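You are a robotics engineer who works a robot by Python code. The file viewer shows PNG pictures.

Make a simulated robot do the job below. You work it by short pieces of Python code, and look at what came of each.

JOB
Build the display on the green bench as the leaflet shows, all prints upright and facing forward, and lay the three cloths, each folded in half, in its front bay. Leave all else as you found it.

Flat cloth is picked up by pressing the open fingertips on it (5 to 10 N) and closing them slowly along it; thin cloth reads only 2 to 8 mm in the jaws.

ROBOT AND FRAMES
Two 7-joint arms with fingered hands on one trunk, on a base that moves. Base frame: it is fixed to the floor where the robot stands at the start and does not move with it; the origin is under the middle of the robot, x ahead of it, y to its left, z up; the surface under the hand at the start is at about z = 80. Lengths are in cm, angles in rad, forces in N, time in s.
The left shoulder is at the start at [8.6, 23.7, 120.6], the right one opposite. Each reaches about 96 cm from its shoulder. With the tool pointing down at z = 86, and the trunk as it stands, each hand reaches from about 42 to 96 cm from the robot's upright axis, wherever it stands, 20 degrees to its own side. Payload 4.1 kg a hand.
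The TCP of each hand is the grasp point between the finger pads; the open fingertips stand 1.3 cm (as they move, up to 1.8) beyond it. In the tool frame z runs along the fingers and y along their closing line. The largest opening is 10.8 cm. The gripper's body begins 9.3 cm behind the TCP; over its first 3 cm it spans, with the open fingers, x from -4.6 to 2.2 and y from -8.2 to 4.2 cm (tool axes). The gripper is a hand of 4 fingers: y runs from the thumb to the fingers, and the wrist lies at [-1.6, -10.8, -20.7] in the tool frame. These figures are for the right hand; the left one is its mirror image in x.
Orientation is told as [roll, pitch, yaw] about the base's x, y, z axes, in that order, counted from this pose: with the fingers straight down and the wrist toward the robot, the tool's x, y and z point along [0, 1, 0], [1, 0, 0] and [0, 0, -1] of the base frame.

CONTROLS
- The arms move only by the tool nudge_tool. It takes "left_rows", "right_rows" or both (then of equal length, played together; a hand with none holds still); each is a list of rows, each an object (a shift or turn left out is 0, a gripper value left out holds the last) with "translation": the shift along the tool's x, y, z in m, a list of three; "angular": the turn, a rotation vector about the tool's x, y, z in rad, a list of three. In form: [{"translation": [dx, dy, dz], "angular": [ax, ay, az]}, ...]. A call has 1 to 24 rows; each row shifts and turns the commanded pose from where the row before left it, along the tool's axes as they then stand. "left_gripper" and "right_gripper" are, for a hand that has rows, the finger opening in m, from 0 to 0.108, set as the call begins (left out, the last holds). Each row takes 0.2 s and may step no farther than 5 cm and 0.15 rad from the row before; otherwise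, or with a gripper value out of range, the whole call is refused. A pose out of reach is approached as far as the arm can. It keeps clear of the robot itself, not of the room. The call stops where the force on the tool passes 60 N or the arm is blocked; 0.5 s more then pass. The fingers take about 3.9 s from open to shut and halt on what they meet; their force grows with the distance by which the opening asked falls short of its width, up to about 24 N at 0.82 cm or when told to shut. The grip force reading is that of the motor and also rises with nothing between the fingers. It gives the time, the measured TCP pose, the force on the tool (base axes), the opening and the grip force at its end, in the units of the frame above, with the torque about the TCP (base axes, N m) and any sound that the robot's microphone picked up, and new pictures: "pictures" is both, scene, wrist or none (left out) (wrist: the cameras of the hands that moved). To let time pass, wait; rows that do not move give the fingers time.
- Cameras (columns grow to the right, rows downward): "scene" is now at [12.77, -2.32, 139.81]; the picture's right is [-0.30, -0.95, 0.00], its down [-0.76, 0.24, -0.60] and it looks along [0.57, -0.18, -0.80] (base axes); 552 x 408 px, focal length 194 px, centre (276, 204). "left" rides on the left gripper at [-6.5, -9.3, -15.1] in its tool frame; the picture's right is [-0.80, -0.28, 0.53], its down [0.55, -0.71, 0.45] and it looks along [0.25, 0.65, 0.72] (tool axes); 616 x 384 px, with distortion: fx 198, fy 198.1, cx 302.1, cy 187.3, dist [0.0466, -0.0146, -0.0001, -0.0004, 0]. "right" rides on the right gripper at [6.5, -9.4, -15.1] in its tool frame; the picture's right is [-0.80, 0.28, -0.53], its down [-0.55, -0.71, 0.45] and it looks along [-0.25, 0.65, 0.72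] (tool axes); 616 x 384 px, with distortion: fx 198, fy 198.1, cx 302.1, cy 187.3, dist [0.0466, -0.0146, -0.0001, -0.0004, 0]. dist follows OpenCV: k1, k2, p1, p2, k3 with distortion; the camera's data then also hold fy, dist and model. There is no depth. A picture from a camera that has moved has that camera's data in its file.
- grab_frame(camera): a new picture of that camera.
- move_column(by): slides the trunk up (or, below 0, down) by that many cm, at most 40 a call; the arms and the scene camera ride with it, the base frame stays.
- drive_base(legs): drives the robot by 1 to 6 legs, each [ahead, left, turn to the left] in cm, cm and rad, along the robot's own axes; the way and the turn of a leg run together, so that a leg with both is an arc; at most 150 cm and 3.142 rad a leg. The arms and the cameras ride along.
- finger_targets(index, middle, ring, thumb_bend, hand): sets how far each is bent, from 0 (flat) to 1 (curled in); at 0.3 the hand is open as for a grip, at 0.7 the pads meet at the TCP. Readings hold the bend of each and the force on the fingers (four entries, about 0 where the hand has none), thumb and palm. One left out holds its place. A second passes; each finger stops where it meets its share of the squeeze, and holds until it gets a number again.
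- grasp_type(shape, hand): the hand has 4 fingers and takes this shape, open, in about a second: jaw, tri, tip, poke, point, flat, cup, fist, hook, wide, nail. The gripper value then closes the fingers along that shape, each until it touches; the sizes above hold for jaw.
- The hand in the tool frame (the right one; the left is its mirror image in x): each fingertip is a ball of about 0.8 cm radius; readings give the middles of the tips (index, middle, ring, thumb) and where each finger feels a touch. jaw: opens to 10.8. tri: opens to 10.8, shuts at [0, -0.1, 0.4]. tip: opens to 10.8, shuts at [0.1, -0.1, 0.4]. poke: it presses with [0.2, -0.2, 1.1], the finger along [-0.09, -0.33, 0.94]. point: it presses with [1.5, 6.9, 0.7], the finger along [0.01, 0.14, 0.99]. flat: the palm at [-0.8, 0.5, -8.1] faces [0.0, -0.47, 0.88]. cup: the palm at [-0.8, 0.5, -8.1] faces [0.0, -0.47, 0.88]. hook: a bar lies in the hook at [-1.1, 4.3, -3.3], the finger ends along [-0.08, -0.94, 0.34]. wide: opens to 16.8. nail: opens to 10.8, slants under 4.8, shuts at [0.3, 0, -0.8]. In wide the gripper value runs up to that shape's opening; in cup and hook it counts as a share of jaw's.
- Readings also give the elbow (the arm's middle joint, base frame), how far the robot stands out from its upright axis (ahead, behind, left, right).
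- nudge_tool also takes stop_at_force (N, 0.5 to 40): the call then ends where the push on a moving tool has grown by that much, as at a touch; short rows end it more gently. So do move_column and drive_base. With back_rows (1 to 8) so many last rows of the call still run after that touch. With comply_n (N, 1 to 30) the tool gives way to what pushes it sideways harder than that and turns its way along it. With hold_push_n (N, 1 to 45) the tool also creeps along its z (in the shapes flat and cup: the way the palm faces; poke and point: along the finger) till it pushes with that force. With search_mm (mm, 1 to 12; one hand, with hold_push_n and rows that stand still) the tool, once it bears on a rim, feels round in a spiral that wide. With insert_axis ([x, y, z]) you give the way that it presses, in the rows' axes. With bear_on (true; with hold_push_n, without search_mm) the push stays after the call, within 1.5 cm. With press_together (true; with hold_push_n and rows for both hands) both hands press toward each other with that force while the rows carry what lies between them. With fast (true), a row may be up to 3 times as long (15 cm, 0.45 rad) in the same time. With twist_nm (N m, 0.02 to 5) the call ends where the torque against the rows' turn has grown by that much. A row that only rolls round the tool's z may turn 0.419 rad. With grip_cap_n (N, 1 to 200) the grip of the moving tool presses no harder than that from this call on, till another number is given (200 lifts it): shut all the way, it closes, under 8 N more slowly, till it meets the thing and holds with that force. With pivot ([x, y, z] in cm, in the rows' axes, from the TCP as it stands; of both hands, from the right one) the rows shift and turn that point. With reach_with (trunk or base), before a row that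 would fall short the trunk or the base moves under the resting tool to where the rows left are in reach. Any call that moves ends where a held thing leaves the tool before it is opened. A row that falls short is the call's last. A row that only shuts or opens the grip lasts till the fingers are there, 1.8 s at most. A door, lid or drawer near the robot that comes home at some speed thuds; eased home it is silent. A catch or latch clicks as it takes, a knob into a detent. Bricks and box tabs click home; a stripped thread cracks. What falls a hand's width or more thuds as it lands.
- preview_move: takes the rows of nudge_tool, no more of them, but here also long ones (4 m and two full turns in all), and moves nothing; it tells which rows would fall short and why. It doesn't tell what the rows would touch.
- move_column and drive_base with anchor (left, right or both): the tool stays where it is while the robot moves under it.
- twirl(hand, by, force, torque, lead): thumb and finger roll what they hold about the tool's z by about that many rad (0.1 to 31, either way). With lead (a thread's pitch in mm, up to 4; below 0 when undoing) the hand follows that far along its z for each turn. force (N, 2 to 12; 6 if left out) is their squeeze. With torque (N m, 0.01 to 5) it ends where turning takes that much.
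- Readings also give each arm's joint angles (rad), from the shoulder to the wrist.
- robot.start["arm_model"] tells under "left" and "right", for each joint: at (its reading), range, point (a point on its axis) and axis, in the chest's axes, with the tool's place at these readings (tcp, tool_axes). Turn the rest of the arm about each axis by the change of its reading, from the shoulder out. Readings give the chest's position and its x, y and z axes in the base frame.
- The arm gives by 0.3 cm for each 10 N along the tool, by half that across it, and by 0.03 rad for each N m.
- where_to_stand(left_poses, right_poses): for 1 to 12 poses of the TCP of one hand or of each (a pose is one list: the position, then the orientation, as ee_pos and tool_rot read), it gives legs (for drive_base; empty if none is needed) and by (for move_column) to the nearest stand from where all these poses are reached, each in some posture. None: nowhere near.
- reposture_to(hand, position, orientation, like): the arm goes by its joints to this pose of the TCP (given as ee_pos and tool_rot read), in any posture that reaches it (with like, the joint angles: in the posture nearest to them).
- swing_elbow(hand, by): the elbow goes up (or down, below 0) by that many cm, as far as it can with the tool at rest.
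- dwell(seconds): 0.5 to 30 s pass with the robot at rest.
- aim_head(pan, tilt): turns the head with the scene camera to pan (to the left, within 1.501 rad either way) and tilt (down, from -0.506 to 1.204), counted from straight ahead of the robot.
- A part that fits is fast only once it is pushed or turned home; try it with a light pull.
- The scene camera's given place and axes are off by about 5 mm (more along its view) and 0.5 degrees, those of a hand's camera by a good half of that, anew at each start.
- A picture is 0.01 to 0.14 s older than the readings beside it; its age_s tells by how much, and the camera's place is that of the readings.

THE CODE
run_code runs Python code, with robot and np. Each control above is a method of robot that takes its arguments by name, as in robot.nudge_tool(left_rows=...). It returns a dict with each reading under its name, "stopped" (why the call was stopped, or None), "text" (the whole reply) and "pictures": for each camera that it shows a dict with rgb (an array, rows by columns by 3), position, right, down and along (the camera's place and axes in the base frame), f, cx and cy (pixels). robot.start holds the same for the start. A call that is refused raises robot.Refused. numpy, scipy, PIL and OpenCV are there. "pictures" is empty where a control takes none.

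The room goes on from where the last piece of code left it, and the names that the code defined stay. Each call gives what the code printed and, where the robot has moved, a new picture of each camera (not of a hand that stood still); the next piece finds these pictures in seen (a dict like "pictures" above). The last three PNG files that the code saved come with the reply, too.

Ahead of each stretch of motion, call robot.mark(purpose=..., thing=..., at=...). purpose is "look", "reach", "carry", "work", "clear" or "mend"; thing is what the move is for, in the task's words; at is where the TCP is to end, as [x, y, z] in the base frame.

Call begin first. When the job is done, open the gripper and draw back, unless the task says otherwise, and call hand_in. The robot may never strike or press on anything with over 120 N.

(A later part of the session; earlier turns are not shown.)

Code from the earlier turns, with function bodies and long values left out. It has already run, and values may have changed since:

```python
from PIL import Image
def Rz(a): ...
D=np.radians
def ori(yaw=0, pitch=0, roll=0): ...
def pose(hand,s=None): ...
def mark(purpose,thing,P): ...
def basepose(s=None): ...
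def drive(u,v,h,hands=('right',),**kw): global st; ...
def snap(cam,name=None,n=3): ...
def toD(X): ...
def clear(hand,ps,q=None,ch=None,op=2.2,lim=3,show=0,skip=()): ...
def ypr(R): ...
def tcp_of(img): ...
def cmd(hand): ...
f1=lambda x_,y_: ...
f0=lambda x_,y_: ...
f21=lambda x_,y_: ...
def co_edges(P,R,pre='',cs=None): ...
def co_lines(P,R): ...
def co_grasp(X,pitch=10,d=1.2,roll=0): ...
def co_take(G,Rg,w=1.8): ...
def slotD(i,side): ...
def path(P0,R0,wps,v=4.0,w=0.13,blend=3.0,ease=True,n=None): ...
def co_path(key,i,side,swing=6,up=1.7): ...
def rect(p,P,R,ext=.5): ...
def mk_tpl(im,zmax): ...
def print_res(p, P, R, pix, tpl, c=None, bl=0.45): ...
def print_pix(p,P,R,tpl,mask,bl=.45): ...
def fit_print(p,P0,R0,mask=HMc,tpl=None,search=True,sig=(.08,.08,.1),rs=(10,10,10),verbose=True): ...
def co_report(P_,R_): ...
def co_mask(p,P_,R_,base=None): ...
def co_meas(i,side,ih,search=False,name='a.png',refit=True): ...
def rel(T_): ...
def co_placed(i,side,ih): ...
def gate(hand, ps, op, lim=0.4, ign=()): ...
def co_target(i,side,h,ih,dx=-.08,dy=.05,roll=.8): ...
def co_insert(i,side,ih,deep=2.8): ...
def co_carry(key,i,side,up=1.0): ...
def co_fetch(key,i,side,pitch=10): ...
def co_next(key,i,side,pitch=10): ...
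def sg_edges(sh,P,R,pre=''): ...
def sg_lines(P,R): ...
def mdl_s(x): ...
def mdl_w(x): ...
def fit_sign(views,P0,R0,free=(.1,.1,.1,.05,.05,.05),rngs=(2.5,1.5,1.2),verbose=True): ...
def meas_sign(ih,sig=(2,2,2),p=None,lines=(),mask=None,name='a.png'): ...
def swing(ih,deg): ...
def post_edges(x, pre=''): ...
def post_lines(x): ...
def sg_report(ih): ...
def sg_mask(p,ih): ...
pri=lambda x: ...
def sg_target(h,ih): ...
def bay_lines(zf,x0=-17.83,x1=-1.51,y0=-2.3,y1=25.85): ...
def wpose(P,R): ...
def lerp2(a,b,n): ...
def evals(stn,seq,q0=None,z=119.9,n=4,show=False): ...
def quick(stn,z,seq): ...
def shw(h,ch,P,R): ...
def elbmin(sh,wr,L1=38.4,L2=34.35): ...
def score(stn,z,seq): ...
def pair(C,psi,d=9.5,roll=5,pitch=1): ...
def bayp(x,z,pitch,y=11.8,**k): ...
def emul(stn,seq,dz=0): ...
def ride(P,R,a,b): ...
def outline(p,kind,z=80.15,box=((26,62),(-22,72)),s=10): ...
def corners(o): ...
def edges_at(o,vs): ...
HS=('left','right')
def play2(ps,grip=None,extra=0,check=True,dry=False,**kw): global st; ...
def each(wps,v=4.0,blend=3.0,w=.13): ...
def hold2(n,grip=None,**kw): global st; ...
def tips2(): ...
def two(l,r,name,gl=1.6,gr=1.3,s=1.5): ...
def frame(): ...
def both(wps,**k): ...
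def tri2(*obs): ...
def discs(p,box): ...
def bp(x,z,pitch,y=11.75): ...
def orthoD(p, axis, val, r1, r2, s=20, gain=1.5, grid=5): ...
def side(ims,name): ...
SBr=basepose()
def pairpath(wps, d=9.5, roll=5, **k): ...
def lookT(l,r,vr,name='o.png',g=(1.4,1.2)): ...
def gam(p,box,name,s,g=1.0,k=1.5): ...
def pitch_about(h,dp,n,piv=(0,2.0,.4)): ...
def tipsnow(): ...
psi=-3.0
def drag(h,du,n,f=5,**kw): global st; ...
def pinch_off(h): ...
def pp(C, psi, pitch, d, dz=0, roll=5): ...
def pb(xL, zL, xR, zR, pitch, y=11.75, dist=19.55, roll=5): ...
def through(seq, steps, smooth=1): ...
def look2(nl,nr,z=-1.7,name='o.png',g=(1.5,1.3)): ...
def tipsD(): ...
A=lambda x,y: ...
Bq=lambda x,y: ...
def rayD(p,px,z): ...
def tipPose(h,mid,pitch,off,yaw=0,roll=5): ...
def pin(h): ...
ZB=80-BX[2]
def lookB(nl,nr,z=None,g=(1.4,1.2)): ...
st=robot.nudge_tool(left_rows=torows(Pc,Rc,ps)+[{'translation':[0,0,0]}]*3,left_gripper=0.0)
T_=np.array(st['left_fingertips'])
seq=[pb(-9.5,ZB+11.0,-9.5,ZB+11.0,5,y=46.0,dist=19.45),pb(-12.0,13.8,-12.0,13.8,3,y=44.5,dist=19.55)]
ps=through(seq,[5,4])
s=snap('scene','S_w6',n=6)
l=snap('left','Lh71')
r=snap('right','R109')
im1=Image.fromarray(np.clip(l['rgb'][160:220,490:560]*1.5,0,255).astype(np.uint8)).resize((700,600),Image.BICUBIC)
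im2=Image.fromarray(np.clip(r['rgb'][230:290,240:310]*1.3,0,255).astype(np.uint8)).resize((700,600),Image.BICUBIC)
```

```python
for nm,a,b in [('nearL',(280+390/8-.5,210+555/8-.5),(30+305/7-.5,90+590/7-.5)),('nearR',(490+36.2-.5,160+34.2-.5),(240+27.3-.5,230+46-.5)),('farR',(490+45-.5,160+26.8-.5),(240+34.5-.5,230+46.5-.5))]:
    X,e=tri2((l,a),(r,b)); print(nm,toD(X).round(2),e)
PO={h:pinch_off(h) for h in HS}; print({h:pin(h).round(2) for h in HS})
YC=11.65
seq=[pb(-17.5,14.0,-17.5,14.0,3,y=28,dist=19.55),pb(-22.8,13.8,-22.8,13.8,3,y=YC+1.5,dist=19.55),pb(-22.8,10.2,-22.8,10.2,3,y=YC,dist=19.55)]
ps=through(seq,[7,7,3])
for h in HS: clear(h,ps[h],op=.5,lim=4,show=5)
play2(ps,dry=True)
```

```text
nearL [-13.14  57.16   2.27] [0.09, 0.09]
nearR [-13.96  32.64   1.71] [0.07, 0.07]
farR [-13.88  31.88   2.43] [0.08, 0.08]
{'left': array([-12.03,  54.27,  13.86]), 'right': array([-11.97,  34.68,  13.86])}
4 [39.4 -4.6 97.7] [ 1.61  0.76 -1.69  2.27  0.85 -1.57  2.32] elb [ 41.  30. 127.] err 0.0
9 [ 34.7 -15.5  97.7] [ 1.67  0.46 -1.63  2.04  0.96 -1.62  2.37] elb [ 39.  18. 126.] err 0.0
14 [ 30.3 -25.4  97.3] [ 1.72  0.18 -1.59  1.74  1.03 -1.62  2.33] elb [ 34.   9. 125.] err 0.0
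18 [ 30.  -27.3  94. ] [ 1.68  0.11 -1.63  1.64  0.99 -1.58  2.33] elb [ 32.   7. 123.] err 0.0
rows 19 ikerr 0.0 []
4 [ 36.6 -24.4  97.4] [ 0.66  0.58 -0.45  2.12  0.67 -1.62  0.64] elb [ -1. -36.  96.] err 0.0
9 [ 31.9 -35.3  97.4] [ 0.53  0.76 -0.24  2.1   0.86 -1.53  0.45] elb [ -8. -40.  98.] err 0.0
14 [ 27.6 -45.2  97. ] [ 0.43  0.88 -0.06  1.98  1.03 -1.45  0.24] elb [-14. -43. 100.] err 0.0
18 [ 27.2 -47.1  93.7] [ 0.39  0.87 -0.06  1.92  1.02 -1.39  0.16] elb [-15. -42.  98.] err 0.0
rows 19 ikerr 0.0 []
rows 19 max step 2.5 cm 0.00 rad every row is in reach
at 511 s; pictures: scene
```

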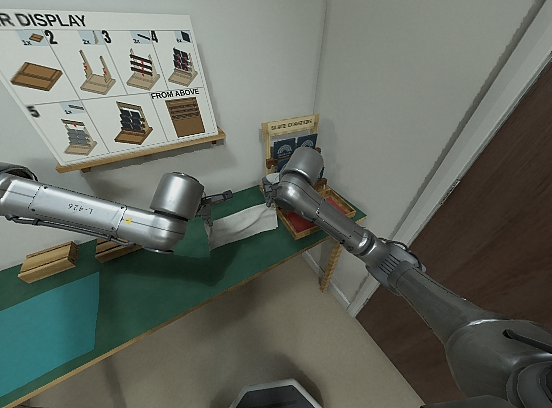

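```python
mark('carry','white cloth',pb(-6,1.5,-6,1.5,10,y=YC)['left'][0])
play2(ps,check=False); assert not st['stopped']
seq=[pb(-16.0,8.6,-16.0,8.6,5,y=YC,dist=19.55),pb(-10.5,4.2,-10.5,4.2,8,y=YC,dist=19.55),pb(-6.6,1.7,-6.6,1.7,10,y=YC,dist=19.55)]
ps=through(seq,[5,5,4])
for h in HS: clear(h,ps[h],op=.5,lim=3)
play2(ps); tipsD()
l,r=look2('Lh72','R110',z=-1.0)
```

```text
t 516.2 stopped: None | base [-8.73, 19.02, -0.774]
left P [ 30.11 -27.33  94.01] z_t [ 0.04 -0.09 -0.99] y_t [ 1.   -0.08  0.05] F [ 0.2 -0.  -0.1] M [0.03 0.1  0.09] w 0.0 gf 15.4
   q [1.684, 0.122, -1.632, 1.665, 0.991, -1.585, 2.337] elb [ 32.   7. 123.] ff [0.1, 0.1, 0.0, 0.1, 0.0, 0.0]
right P [ 27.27 -47.04  93.71] z_t [ 0.06  0.08 -0.99] y_t [ 0.99 -0.08  0.05] F [0.8 0.3 1.6] M [0.21 0.07 0.  ] w 0.59 gf 14.8
   q [0.386, 0.876, -0.07, 1.944, 1.012, -1.386, 0.182] elb [-15. -42.  99.] ff [0.1, 0.1, 0.1, 0.1, 0.1, 0.0]
  > left joints allow a turn about the tool's z of: [2.967, -1.047]
  > right joints allow a turn about the tool's z of: [0.524, -3.316]
rows 16 ikerr 0.0 [(('tip', 'wL'), (1.7, 15)), (('dip', 'wL'), (2.5, 15))]
rows 16 ikerr 0.0 [(('tip', 'wR'), (1.1, 15)), (('dip', 'wR'), (1.9, 15)), (('ttip', 'floor'), (2.7, 15)), (('tip', 'floor'), (2.9, 15))]
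rows 16 max step 1.4 cm 0.01 rad every row is in reach
t 524.1 stopped: None | base [-8.73, 19.02, -0.774]
left P [ 46.15 -28.57  85.52] z_t [ 0.16 -0.1  -0.98] y_t [ 0.98 -0.08  0.17] F [-1.1 -0.6  1.4] M [ 0.12 -0.15  0.02] w 0.0 gf 15.3
   q [1.536, 0.093, -1.824, 1.222, 0.798, -1.269, 2.154] elb [ 33.   8. 117.] ff [0.1, 0.1, 0.0, 0.0, 0.0, 0.0]
right P [ 43.38 -48.33  85.07] z_t [ 0.18  0.07 -0.98] y_t [ 0.98 -0.07  0.17] F [-0.2  1.1  0.5] M [ 0.03 -0.01 -0.21] w 0.59 gf 15.0
   q [0.637, 0.632, -0.272, 1.388, 0.874, -1.04, -0.037] elb [ -3. -38.  97.] ff [0.1, 0.0, 0.0, 0.0, 0.0, 0.0]
  > left joints allow a turn about the tool's z of: [2.094, -0.524]
  > right joints allow a turn about the tool's z of: [0.524, -0.873]
left index [-5.92 21.35  1.74] thumb [-7.49 21.53  1.6 ]
right index [-5.86  1.74  1.73] thumb [-7.27  2.06  1.72]
at 527 s; pictures: scene, right, left, o.png, two.png
```

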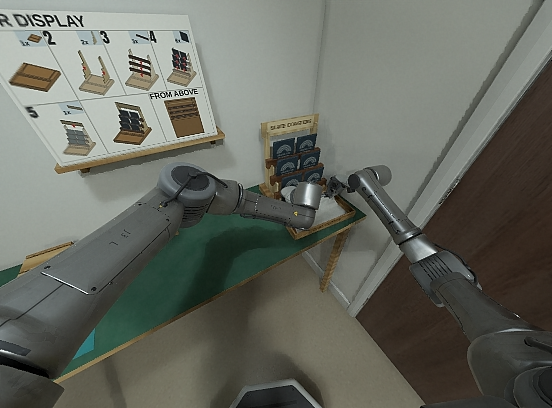

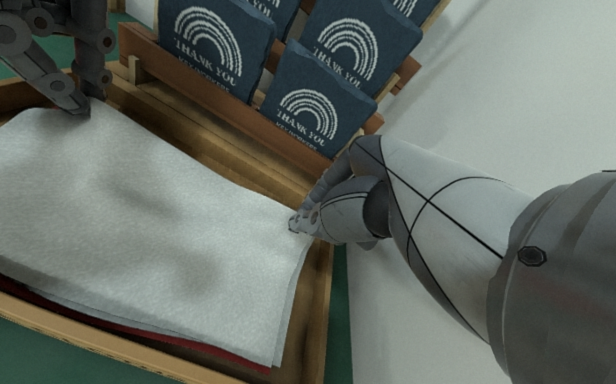

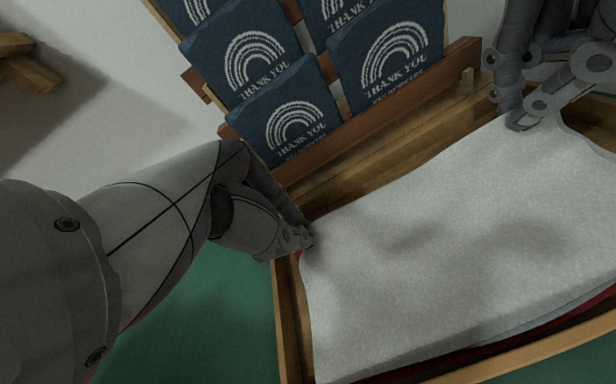

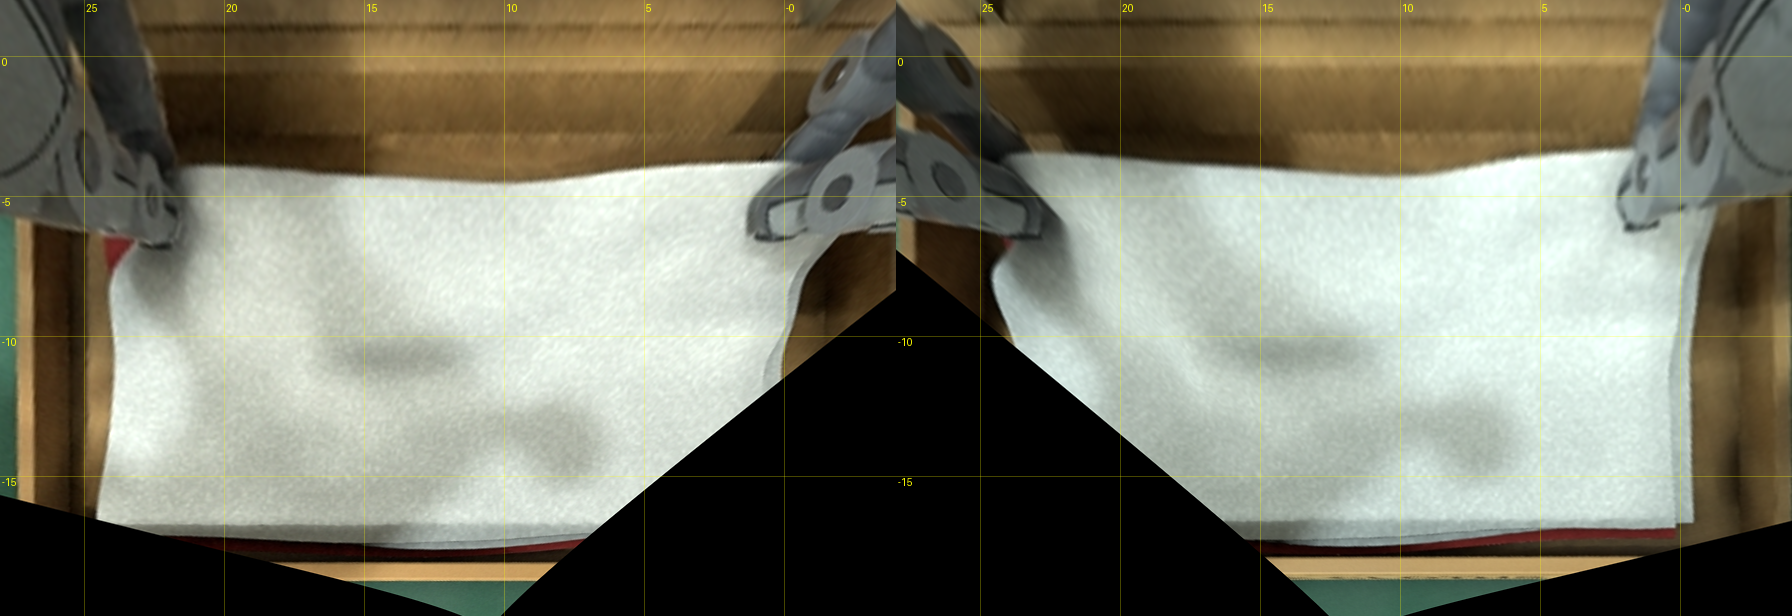

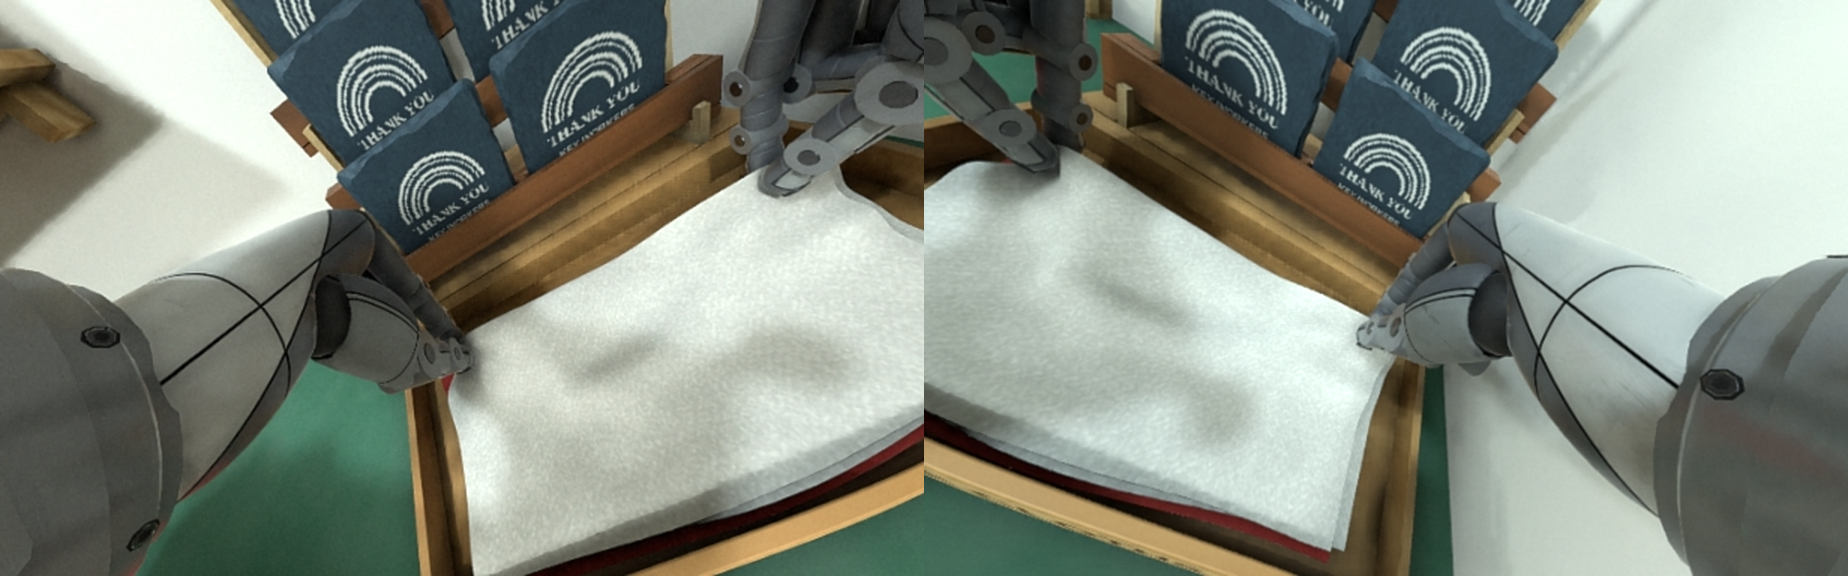

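```python
seq=[pb(-6.1,1.1,-6.1,1.1,13,y=YC,dist=19.55)]
ps=through(seq,[1])
for h in HS: clear(h,ps[h],op=2.4,lim=2)
play2(ps,check=False)
up=pb(-7.0,5.5,-7.0,5.5,11,y=YC,dist=19.55)
mark('clear','white cloth',up['left'][0])
cur={h:cmd(h) for h in HS}
ps=through([up],[4]); ps={h:[cur[h]]*3+ps[h] for h in HS}
play2(ps,grip=2.2,check=False); tipsD()
l,r=look2('Lh73','R111',z=-0.7)
```

```text
rows 3 ikerr 0.0 [(('tip', 'wL'), (1.4, 2))]
rows 3 ikerr 0.0 [(('tip', 'wR'), (0.8, 2)), (('ttip', 'floor'), (1.8, 2)), (('dip', 'wR'), (1.8, 2))]
t 535.6 stopped: None | base [-8.73, 19.02, -0.774]
left P [ 46.64 -28.66  84.82] z_t [ 0.21 -0.11 -0.97] y_t [ 0.97 -0.08  0.22] F [-1.1 -0.6  2.7] M [0.2  0.1  0.09] w 0.0 gf 14.9
   q [1.522, 0.075, -1.854, 1.199, 0.745, -1.274, 2.185] elb [ 32.   8. 116.] ff [0.1, 0.1, 0.0, 0.0, 0.0, 0.0]
right P [ 43.87 -48.37  84.38] z_t [ 0.23  0.07 -0.97] y_t [ 0.97 -0.07  0.22] F [-0.1  0.7  1.5] M [0.05 0.08 0.01] w 0.59 gf 15.0
   q [0.616, 0.618, -0.258, 1.381, 0.878, -0.977, -0.066] elb [ -3. -37.  97.] ff [0.0, 0.1, 0.1, 0.0, 0.0, 0.0]
  > left joints allow a turn about the tool's z of: [2.269, -0.524]
  > right joints allow a turn about the tool's z of: [0.524, -1.047]
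t 544.0 stopped: None | base [-8.73, 19.02, -0.774]
left P [ 45.73 -28.6   89.27] z_t [ 0.18 -0.1  -0.98] y_t [ 0.98 -0.08  0.19] F [-0.9  0.9  0.2] M [ 0.01 -0.31 -0.1 ] w 2.44 gf 0.1
   q [1.59, 0.126, -1.794, 1.297, 0.817, -1.321, 2.157] elb [ 33.   9. 119.] ff [0.0, 0.0, 0.0, 0.1, 0.1, 0.0]
right P [ 42.96 -48.29  88.78] z_t [ 0.2   0.07 -0.98] y_t [ 0.98 -0.07  0.2 ] F [-0.4 -0.8 -0.2] M [ 0.5  -0.08 -0.01] w 2.37 gf 0.0
   q [0.639, 0.661, -0.246, 1.466, 0.885, -1.084, 0.003] elb [ -3. -39.  98.] ff [0.0, 0.0, 0.0, 0.1, 0.1, 0.0]
  > left joints allow a turn about the tool's z of: [2.269, -0.698]
  > right joints allow a turn about the tool's z of: [0.524, -1.047]
left index [-5.17 21.33  5.86] thumb [-8.91 21.51  5.11]
right index [-6.37  1.73  5.46] thumb [-10.31   1.57   4.72]
at 544 s; pictures: scene, right, left, o.png, two.png
```

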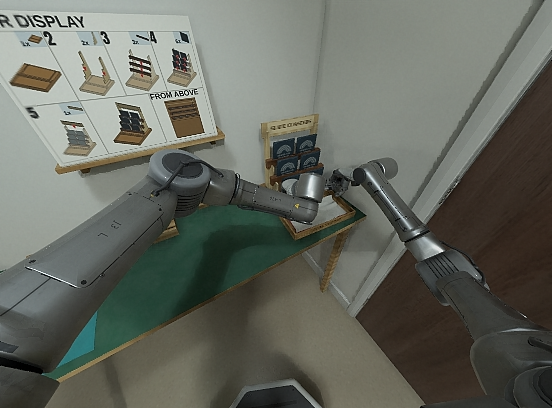

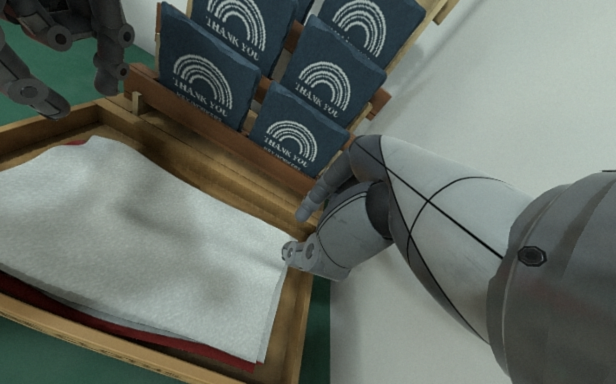

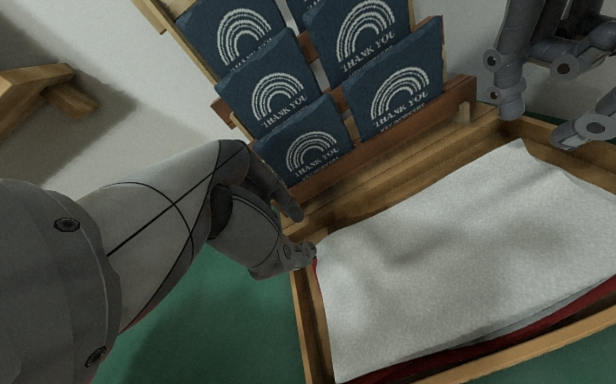

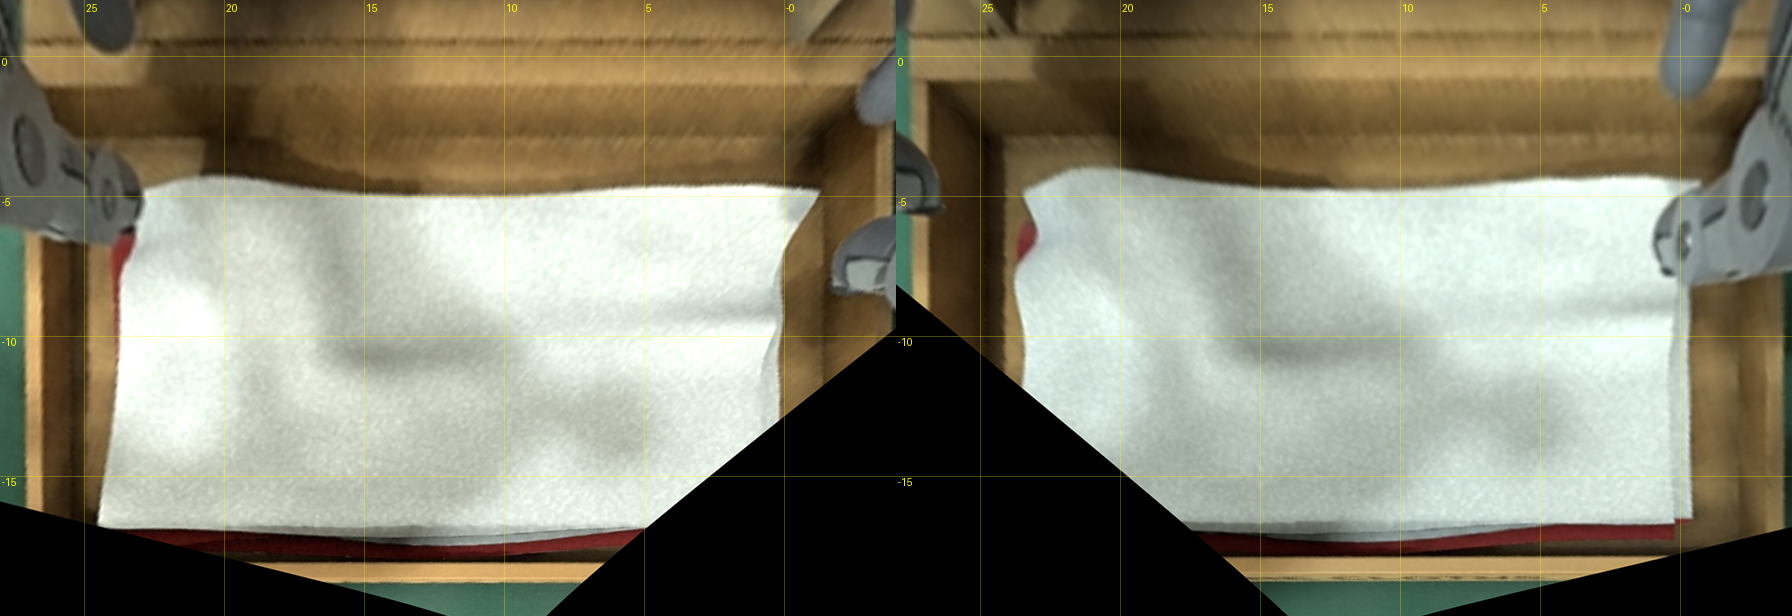

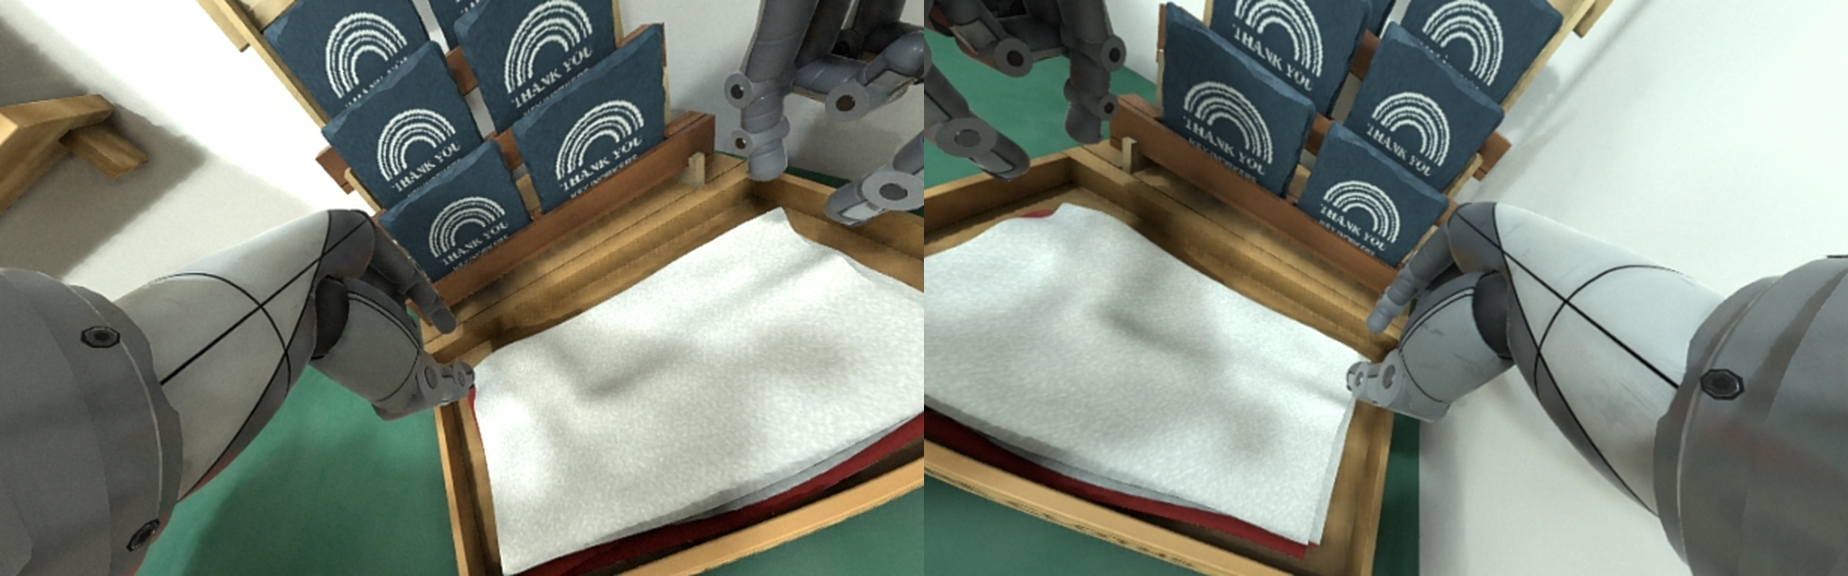

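```python
print(basepose(),SBr,psi)
```

```text
(np.float64(-14.708287959017907), np.float64(14.385536777148754), np.float64(-0.4201551537054758)) (np.float64(-14.692774319557989), np.float64(14.828000726078582), np.float64(-0.4174326910567454)) -3.0
at 544 s; pictures: none, as the robot has not moved
```

```python
psi=1.5; TC=np.array([44.3,54.0]); EU=Rz(D(psi))@[1,0,0]; EV=Rz(D(psi))@[0,1,0]
def tealpose(m,h,pitch,off,d=9.85,c=None):
    # tip 'off' at material m from the near edge, h above the bench
    o={}; c=TC if c is None else c
    for hd,sg in (('left',1),('right',-1)):
        R=ori(psi,pitch,-sg*5); X=np.r_[c,80+h]+(m-12.5)*EU+sg*d*EV; f=np.array(off[hd] if isinstance(off,dict) else off,float)
        o[hd]=(X-R@f,R)
    return o
IO={'left':(-0.05,2.85,.42),'right':(0.05,2.85,.42)}
hover=tealpose(15.6,9,-2.5,IO); down=tealpose(15.6,.8,-2.5,IO); end=tealpose(10.8,.8,-2.5,IO); top=tealpose(12.5,18,3,IO)
cur=basepose()
for ST in [(-15,46,.1),(-15,50,.03),(-15,40,.15),(-15,36,.2)]:
    carry={h:ride(*hover[h],ST,cur) for h in HS}
    print(ST,{h:carry[h][0].round(1) for h in HS})
    print(emul(ST,[hover,down,end,top]))
```

```text
(-15, 46, 0.1) {'left': array([45.7,  0.5, 89.5]), 'right': array([ 36.3, -17. ,  89.5])}
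every row is in reach
(-15, 50, 0.03) {'left': array([44.8,  1.1, 89.5]), 'right': array([ 36.6, -17. ,  89.5])}
every row is in reach
(-15, 40, 0.15) {'left': array([48.1,  2.5, 89.5]), 'right': array([ 37.9, -14.5,  89.5])}
every row is in reach
(-15, 36, 0.2) {'left': array([49.8,  2.7, 89.5]), 'right': array([ 38.7, -13.8,  89.5])}
every row is in reach
at 544 s; pictures: scene
```

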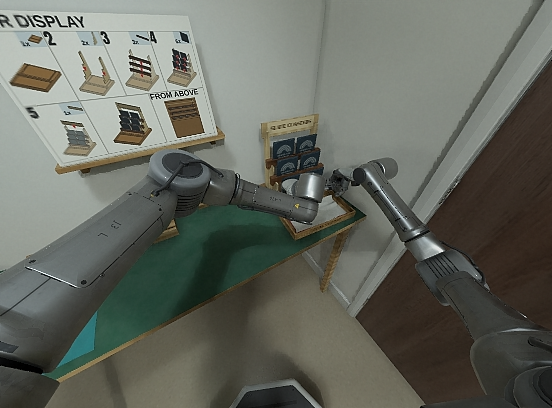

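```python
ST=(-15,46,.1); hover=tealpose(15.6,10,-2.5,IO)
carry={h:ride(*hover[h],ST,cur) for h in HS}
w1=pb(-12,8.0,-12,8.0,7,y=14.5,dist=19.7)
ps=through([w1,carry],[3,9])
for h in HS: clear(h,ps[h],op=4,lim=4,show=4)
play2(ps,dry=True)
```

```text
3 [ 41.5 -24.7  91.5] [ 1.62  0.24 -1.74  1.57  0.85 -1.42  2.22] elb [ 36.  11. 122.] err 0.0
7 [ 43.1 -13.8  91.2] [ 1.57  0.58 -1.78  1.92  0.74 -1.28  2.13] elb [ 41.  23. 124.] err 0.0
11 [45.1 -2.5 90.7] [ 1.52  0.91 -1.85  2.12  0.65 -1.04  1.92] elb [ 41.  36. 125.] err 0.0
13 [45.7  0.5 90.5] [ 1.51  0.99 -1.87  2.14  0.64 -0.96  1.85] elb [ 41.  39. 126.] err 0.0
rows 14 ikerr 0.0 [(('pip', 'c0L'), (3.6, 0))]
3 [ 38.5 -44.6  91.2] [ 0.58  0.7  -0.24  1.69  0.84 -1.25  0.17] elb [ -6. -40.  97.] err 0.0
7 [ 37.3 -32.7  91. ] [ 0.54  0.56 -0.38  1.96  0.53 -1.5   0.58] elb [ -4. -35.  94.] err 0.0
11 [ 36.5 -20.2  90.6] [ 0.58  0.36 -0.57  2.06  0.26 -1.79  0.91] elb [  0. -29.  91.] err 0.0
13 [ 36.3 -17.   90.5] [ 0.59  0.29 -0.63  2.06  0.2  -1.87  0.99] elb [  2. -27.  91.] err 0.0
rows 14 ikerr 0.0 []
rows 14 max step 3.1 cm 0.05 rad every row is in reach
at 544 s; pictures: scene
```

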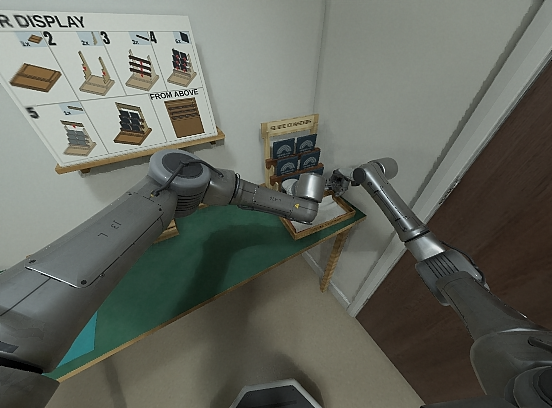

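```python
mark('reach','teal cloth',(hover['left'][0]+hover['right'][0])/2)
play2(ps,grip=4.0,check=False); assert not st['stopped']
drive(*ST,hands=HS)
l=snap('left','Lt1'); r=snap('right','Rt1'); s=snap('scene','St1')
lookT(l,r,(38,70),g=(1.5,1.3)); two(l,r,'two.png',gl=1.5,gr=1.3)
for h in HS: print(h,pose(h)[0].round(2),np.round(ypr(pose(h)[1]),1),st[h+'_fingertips'])
```

```text
t 547.8 stopped: None | base [-8.73, 19.03, -0.774]
left P [45.68  0.43 90.55] z_t [-0.08 -0.06 -0.99] y_t [ 0.88 -0.47 -0.04] F [-0.6  0.1  0. ] M [ 0.06 -0.05  0.03] w 4.0 gf 0.1
   q [1.517, 0.988, -1.868, 2.157, 0.641, -0.981, 1.859] elb [ 41.  39. 126.] ff [0.0, 0.0, 0.0, 0.0, 0.0, 0.0]
right P [ 36.24 -16.99  90.6 ] z_t [ 0.   0.1 -1. ] y_t [ 0.88 -0.47 -0.04] F [-0.6  0.1  1.6] M [0.26 0.01 0.02] w 4.0 gf 0.1
   q [0.585, 0.284, -0.616, 2.077, 0.185, -1.88, 0.972] elb [  2. -26.  90.] ff [0.1, 0.1, 0.1, 0.1, 0.0, 0.1]
  > left joints allow a turn about the tool's z of: [6.283, -1.571]
  > right joints allow a turn about the tool's z of: [0.175, -4.363]
t 550.1 stopped: None | base [1.74, 48.55, -0.251]
left P [44.17 64.34 90.57] z_t [-0.04 -0.09 -0.99] y_t [ 1.    0.04 -0.04] F [-1.1  0.7  0.3] M [-0.02 -0.01  0.  ] w 4.0 gf 0.1
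   q [1.518, 0.986, -1.866, 2.154, 0.646, -0.977, 1.857] elb [ 20.  96. 126.] ff [0.0, 0.0, 0.0, 0.1, 0.1, 0.0]
right P [44.81 44.52 90.51] z_t [-0.04  0.09 -0.99] y_t [ 1.    0.03 -0.04] F [-1.1  2.1  0.8] M [-0.09 -0.03 -0.27] w 4.0 gf 0.1
   q [0.583, 0.286, -0.614, 2.075, 0.185, -1.878, 0.97] elb [19. 19. 90.] ff [0.0, 0.1, 0.0, 0.0, 0.0, 0.0]
stance [-15.16  46.19   0.11]
left [44.17 64.34 90.57] [ 2.2 -2.5 -4.9] [[0.03, 2.76, 0.38], [0.84, -0.43, -5.14], [2.69, -0.74, -5.96], [0.21, -2.88, 0.31]]
right [44.81 44.52 90.51] [ 1.9 -2.4  5. ] [[0.01, 2.72, 0.34], [-1.01, -0.42, -5.15], [-2.68, -0.8, -6.01], [-0.22, -2.82, 0.22]]
at 550 s; pictures: scene, right, left, o.png, two.png
```

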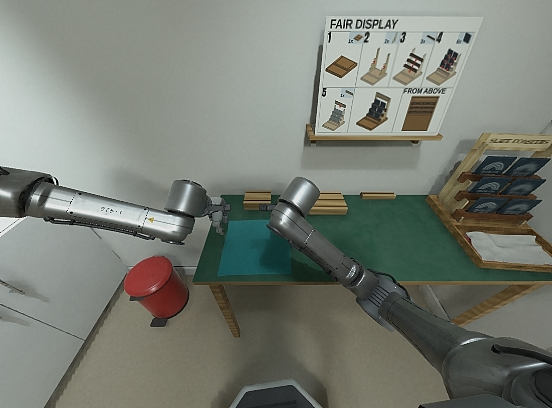

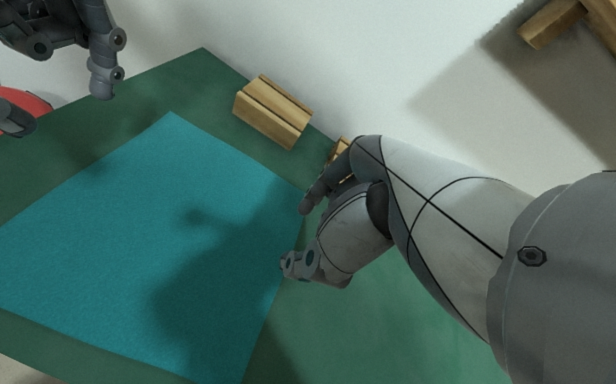

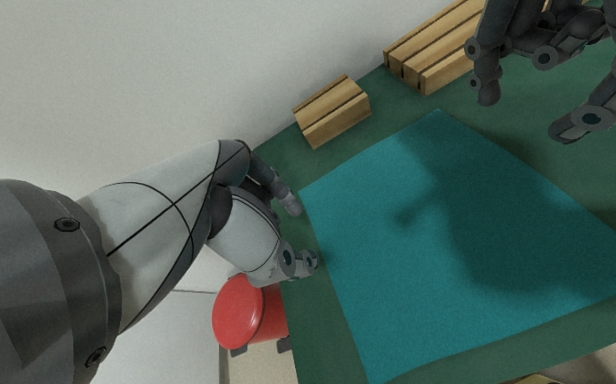

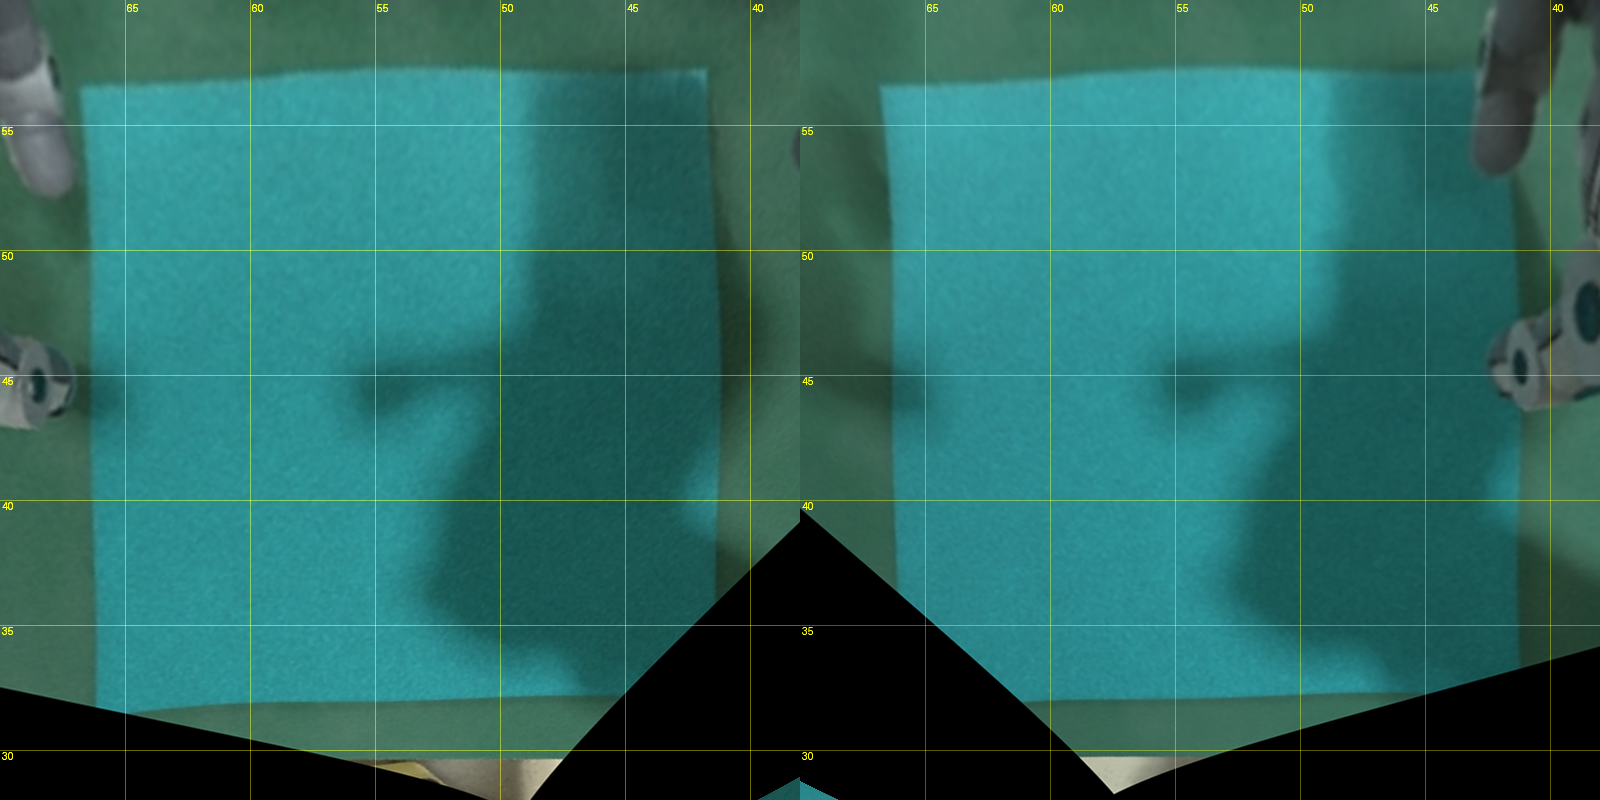

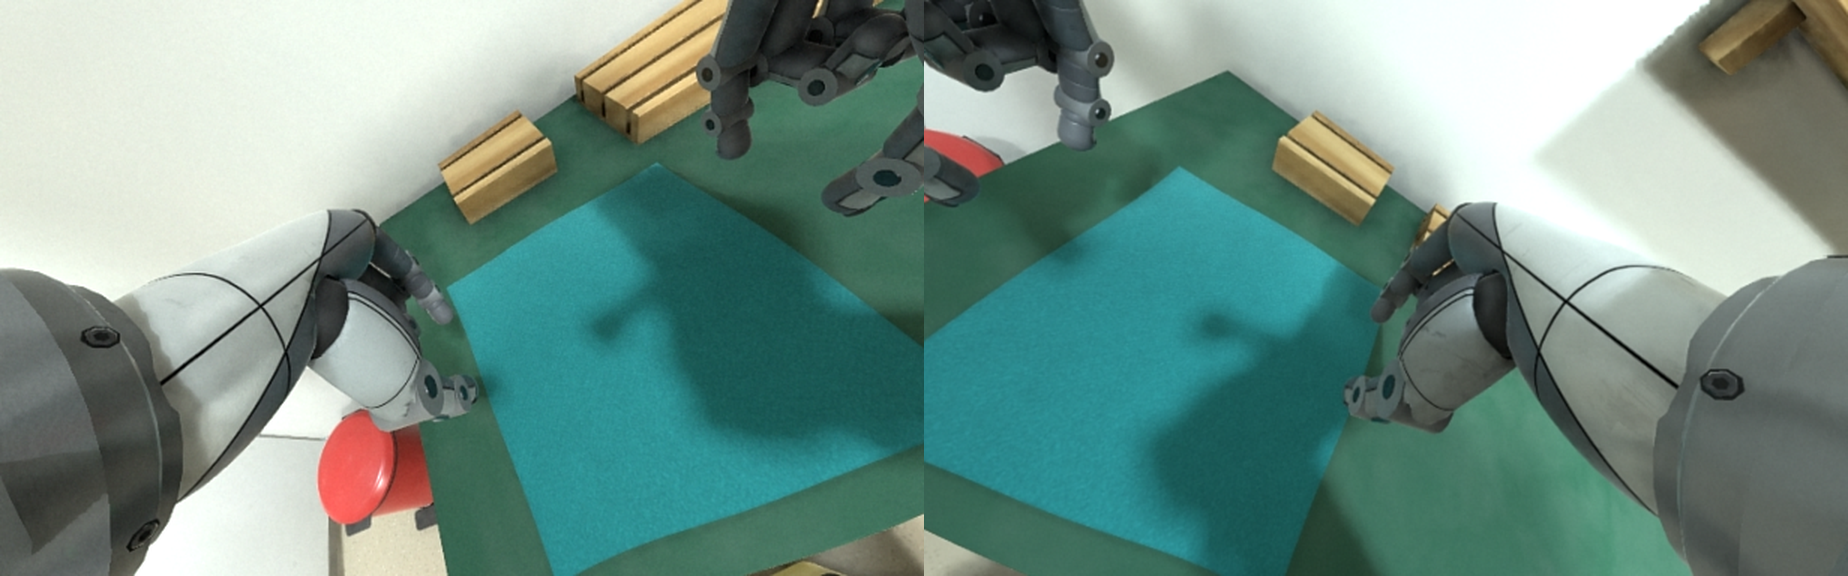

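```python
psi=2.0; TC=np.array([44.45,53.8]); EU=Rz(D(psi))@[1,0,0]; EV=Rz(D(psi))@[0,1,0]
IO={h:st[h+'_fingertips'][0] for h in HS}
a=tealpose(15.6,2.2,-2.5,IO); b=tealpose(15.6,.75,-2.5,IO)
ps=through([a,b],[4,3],smooth=.6); mark('reach','teal cloth',(b['left'][0]+b['right'][0])/2)
play2(ps); tips2()
for h in HS: print(h,'cmd',cmd(h)[0].round(2),'meas',pose(h)[0].round(2))
l=snap('left','Lt2'); r=snap('right','Rt2'); two(l,r,'two.png',gl=1.5,gr=1.3)
```

```text
rows 9 max step 2.0 cm 0.00 rad every row is in reach
t 552.2 stopped: None | base [1.74, 48.54, -0.251]
left P [44.43 63.56 81.43] z_t [-0.04 -0.09 -0.99] y_t [ 1.    0.04 -0.04] F [-0.4  2.3  4.3] M [-0.16 -0.07 -0.12] w 4.0 gf 0.0
   q [1.344, 0.871, -1.885, 2.005, 0.461, -0.953, 1.922] elb [ 22.  94. 118.] ff [0.0, 0.0, 0.1, 0.0, 0.1, 0.1]
right P [45.19 43.89 81.4 ] z_t [-0.04  0.09 -1.  ] y_t [ 1.    0.03 -0.04] F [-1.2  0.1  3.9] M [ 0.15 -0.28 -0.06] w 4.0 gf 0.0
   q [0.452, 0.314, -0.682, 1.951, 0.101, -1.627, 0.97] elb [15. 17. 88.] ff [0.0, 0.0, 0.0, 0.0, 0.0, 0.0]
  > left joints allow a turn about the tool's z of: [6.283, -1.745]
  > right joints allow a turn about the tool's z of: [0.698, -4.363]
   left tips [[47.17, 63.66, 80.94], [44.15, 64.84, 86.49], [43.8, 66.74, 87.16], [41.53, 63.64, 81.22]]
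   right tips [[47.89, 44.02, 80.96], [45.01, 42.43, 86.46], [44.71, 40.69, 87.18], [42.37, 43.59, 81.27]]
left cmd [44.47 63.63 81.25] meas [44.43 63.56 81.43]
right cmd [45.2  43.96 81.16] meas [45.19 43.89 81.4 ]
at 552 s; pictures: scene, right, left, two.png
```

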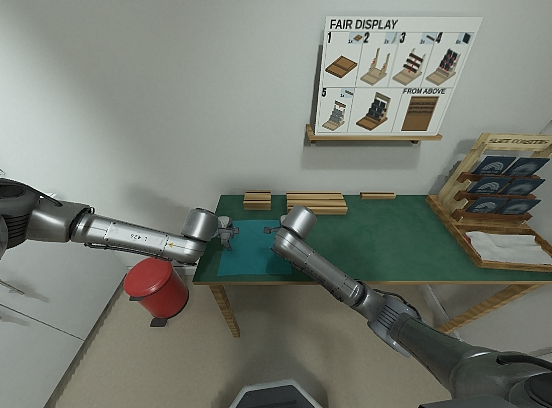

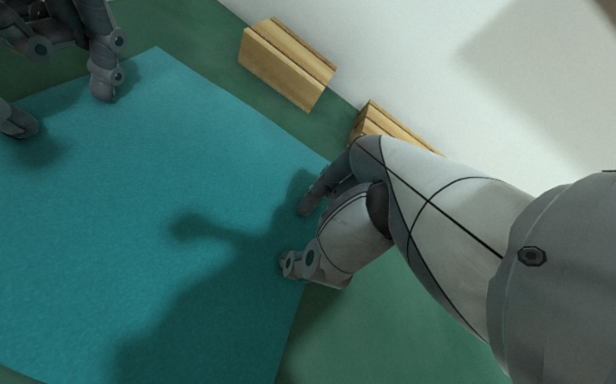

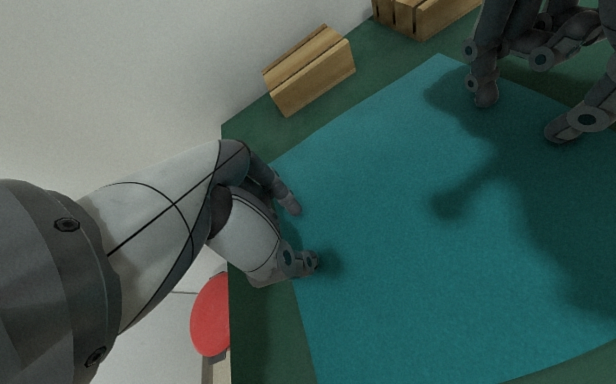

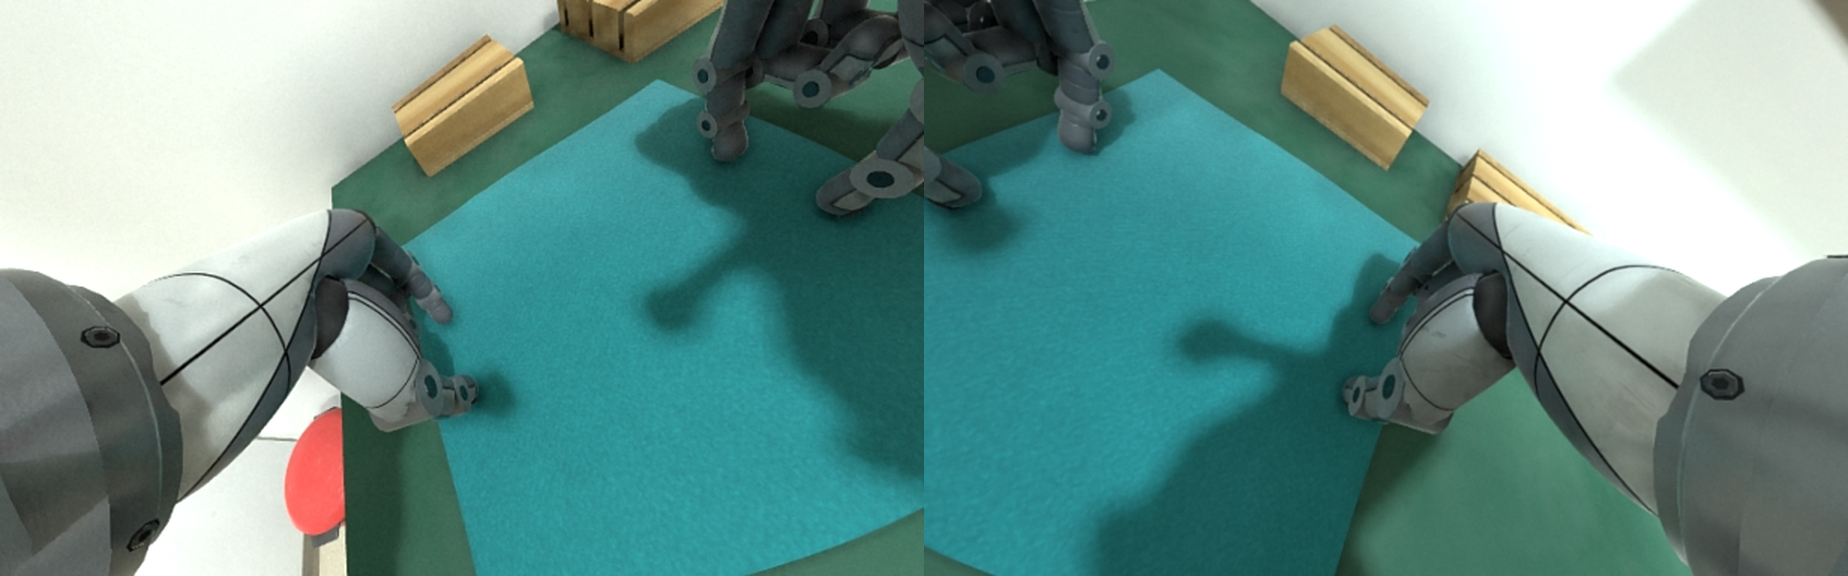

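```python
b=tealpose(10.8,.78,-2.5,IO)
ps=through([b],[7]); mark('work','teal cloth',(b['left'][0]+b['right'][0])/2)
play2(ps); tips2()
l=snap('left','Lt3'); r=snap('right','Rt3'); lookT(l,r,(38,70),g=(1.5,1.3)); two(l,r,'two.png',gl=1.5,gr=1.3)
```

```text
rows 9 max step 0.7 cm 0.00 rad every row is in reach
t 554.4 stopped: None | base [1.74, 48.54, -0.251]
left P [39.75 63.45 81.43] z_t [-0.03 -0.09 -0.99] y_t [ 1.    0.04 -0.04] F [2.9 1.  3.7] M [-0.14 -0.31 -0.28] w 4.07 gf 0.1
   q [1.3, 0.909, -1.895, 2.14, 0.367, -1.049, 1.984] elb [ 20.  95. 118.] ff [0.0, 0.0, 0.0, 0.0, 0.0, 0.0]
right P [40.43 43.69 81.5 ] z_t [-0.04  0.09 -1.  ] y_t [ 1.    0.04 -0.04] F [1.9 1.8 4.2] M [ 0.45 -0.2   0.13] w 3.77 gf 0.1
   q [0.368, 0.312, -0.723, 2.082, 0.035, -1.688, 0.99] elb [12. 16. 86.] ff [0.0, 0.0, 0.1, 0.1, 0.1, 0.0]
  > left joints allow a turn about the tool's z of: [6.283, -1.571]
  > right joints allow a turn about the tool's z of: [0.698, -4.538]
   left tips [[42.42, 63.47, 80.96], [39.46, 64.74, 86.49], [39.1, 66.64, 87.15], [36.86, 63.52, 81.21]]
   right tips [[43.28, 43.84, 80.91], [40.24, 42.23, 86.55], [39.95, 40.48, 87.28], [37.61, 43.39, 81.36]]
at 554 s; pictures: scene, right, left, o.png, two.png
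```

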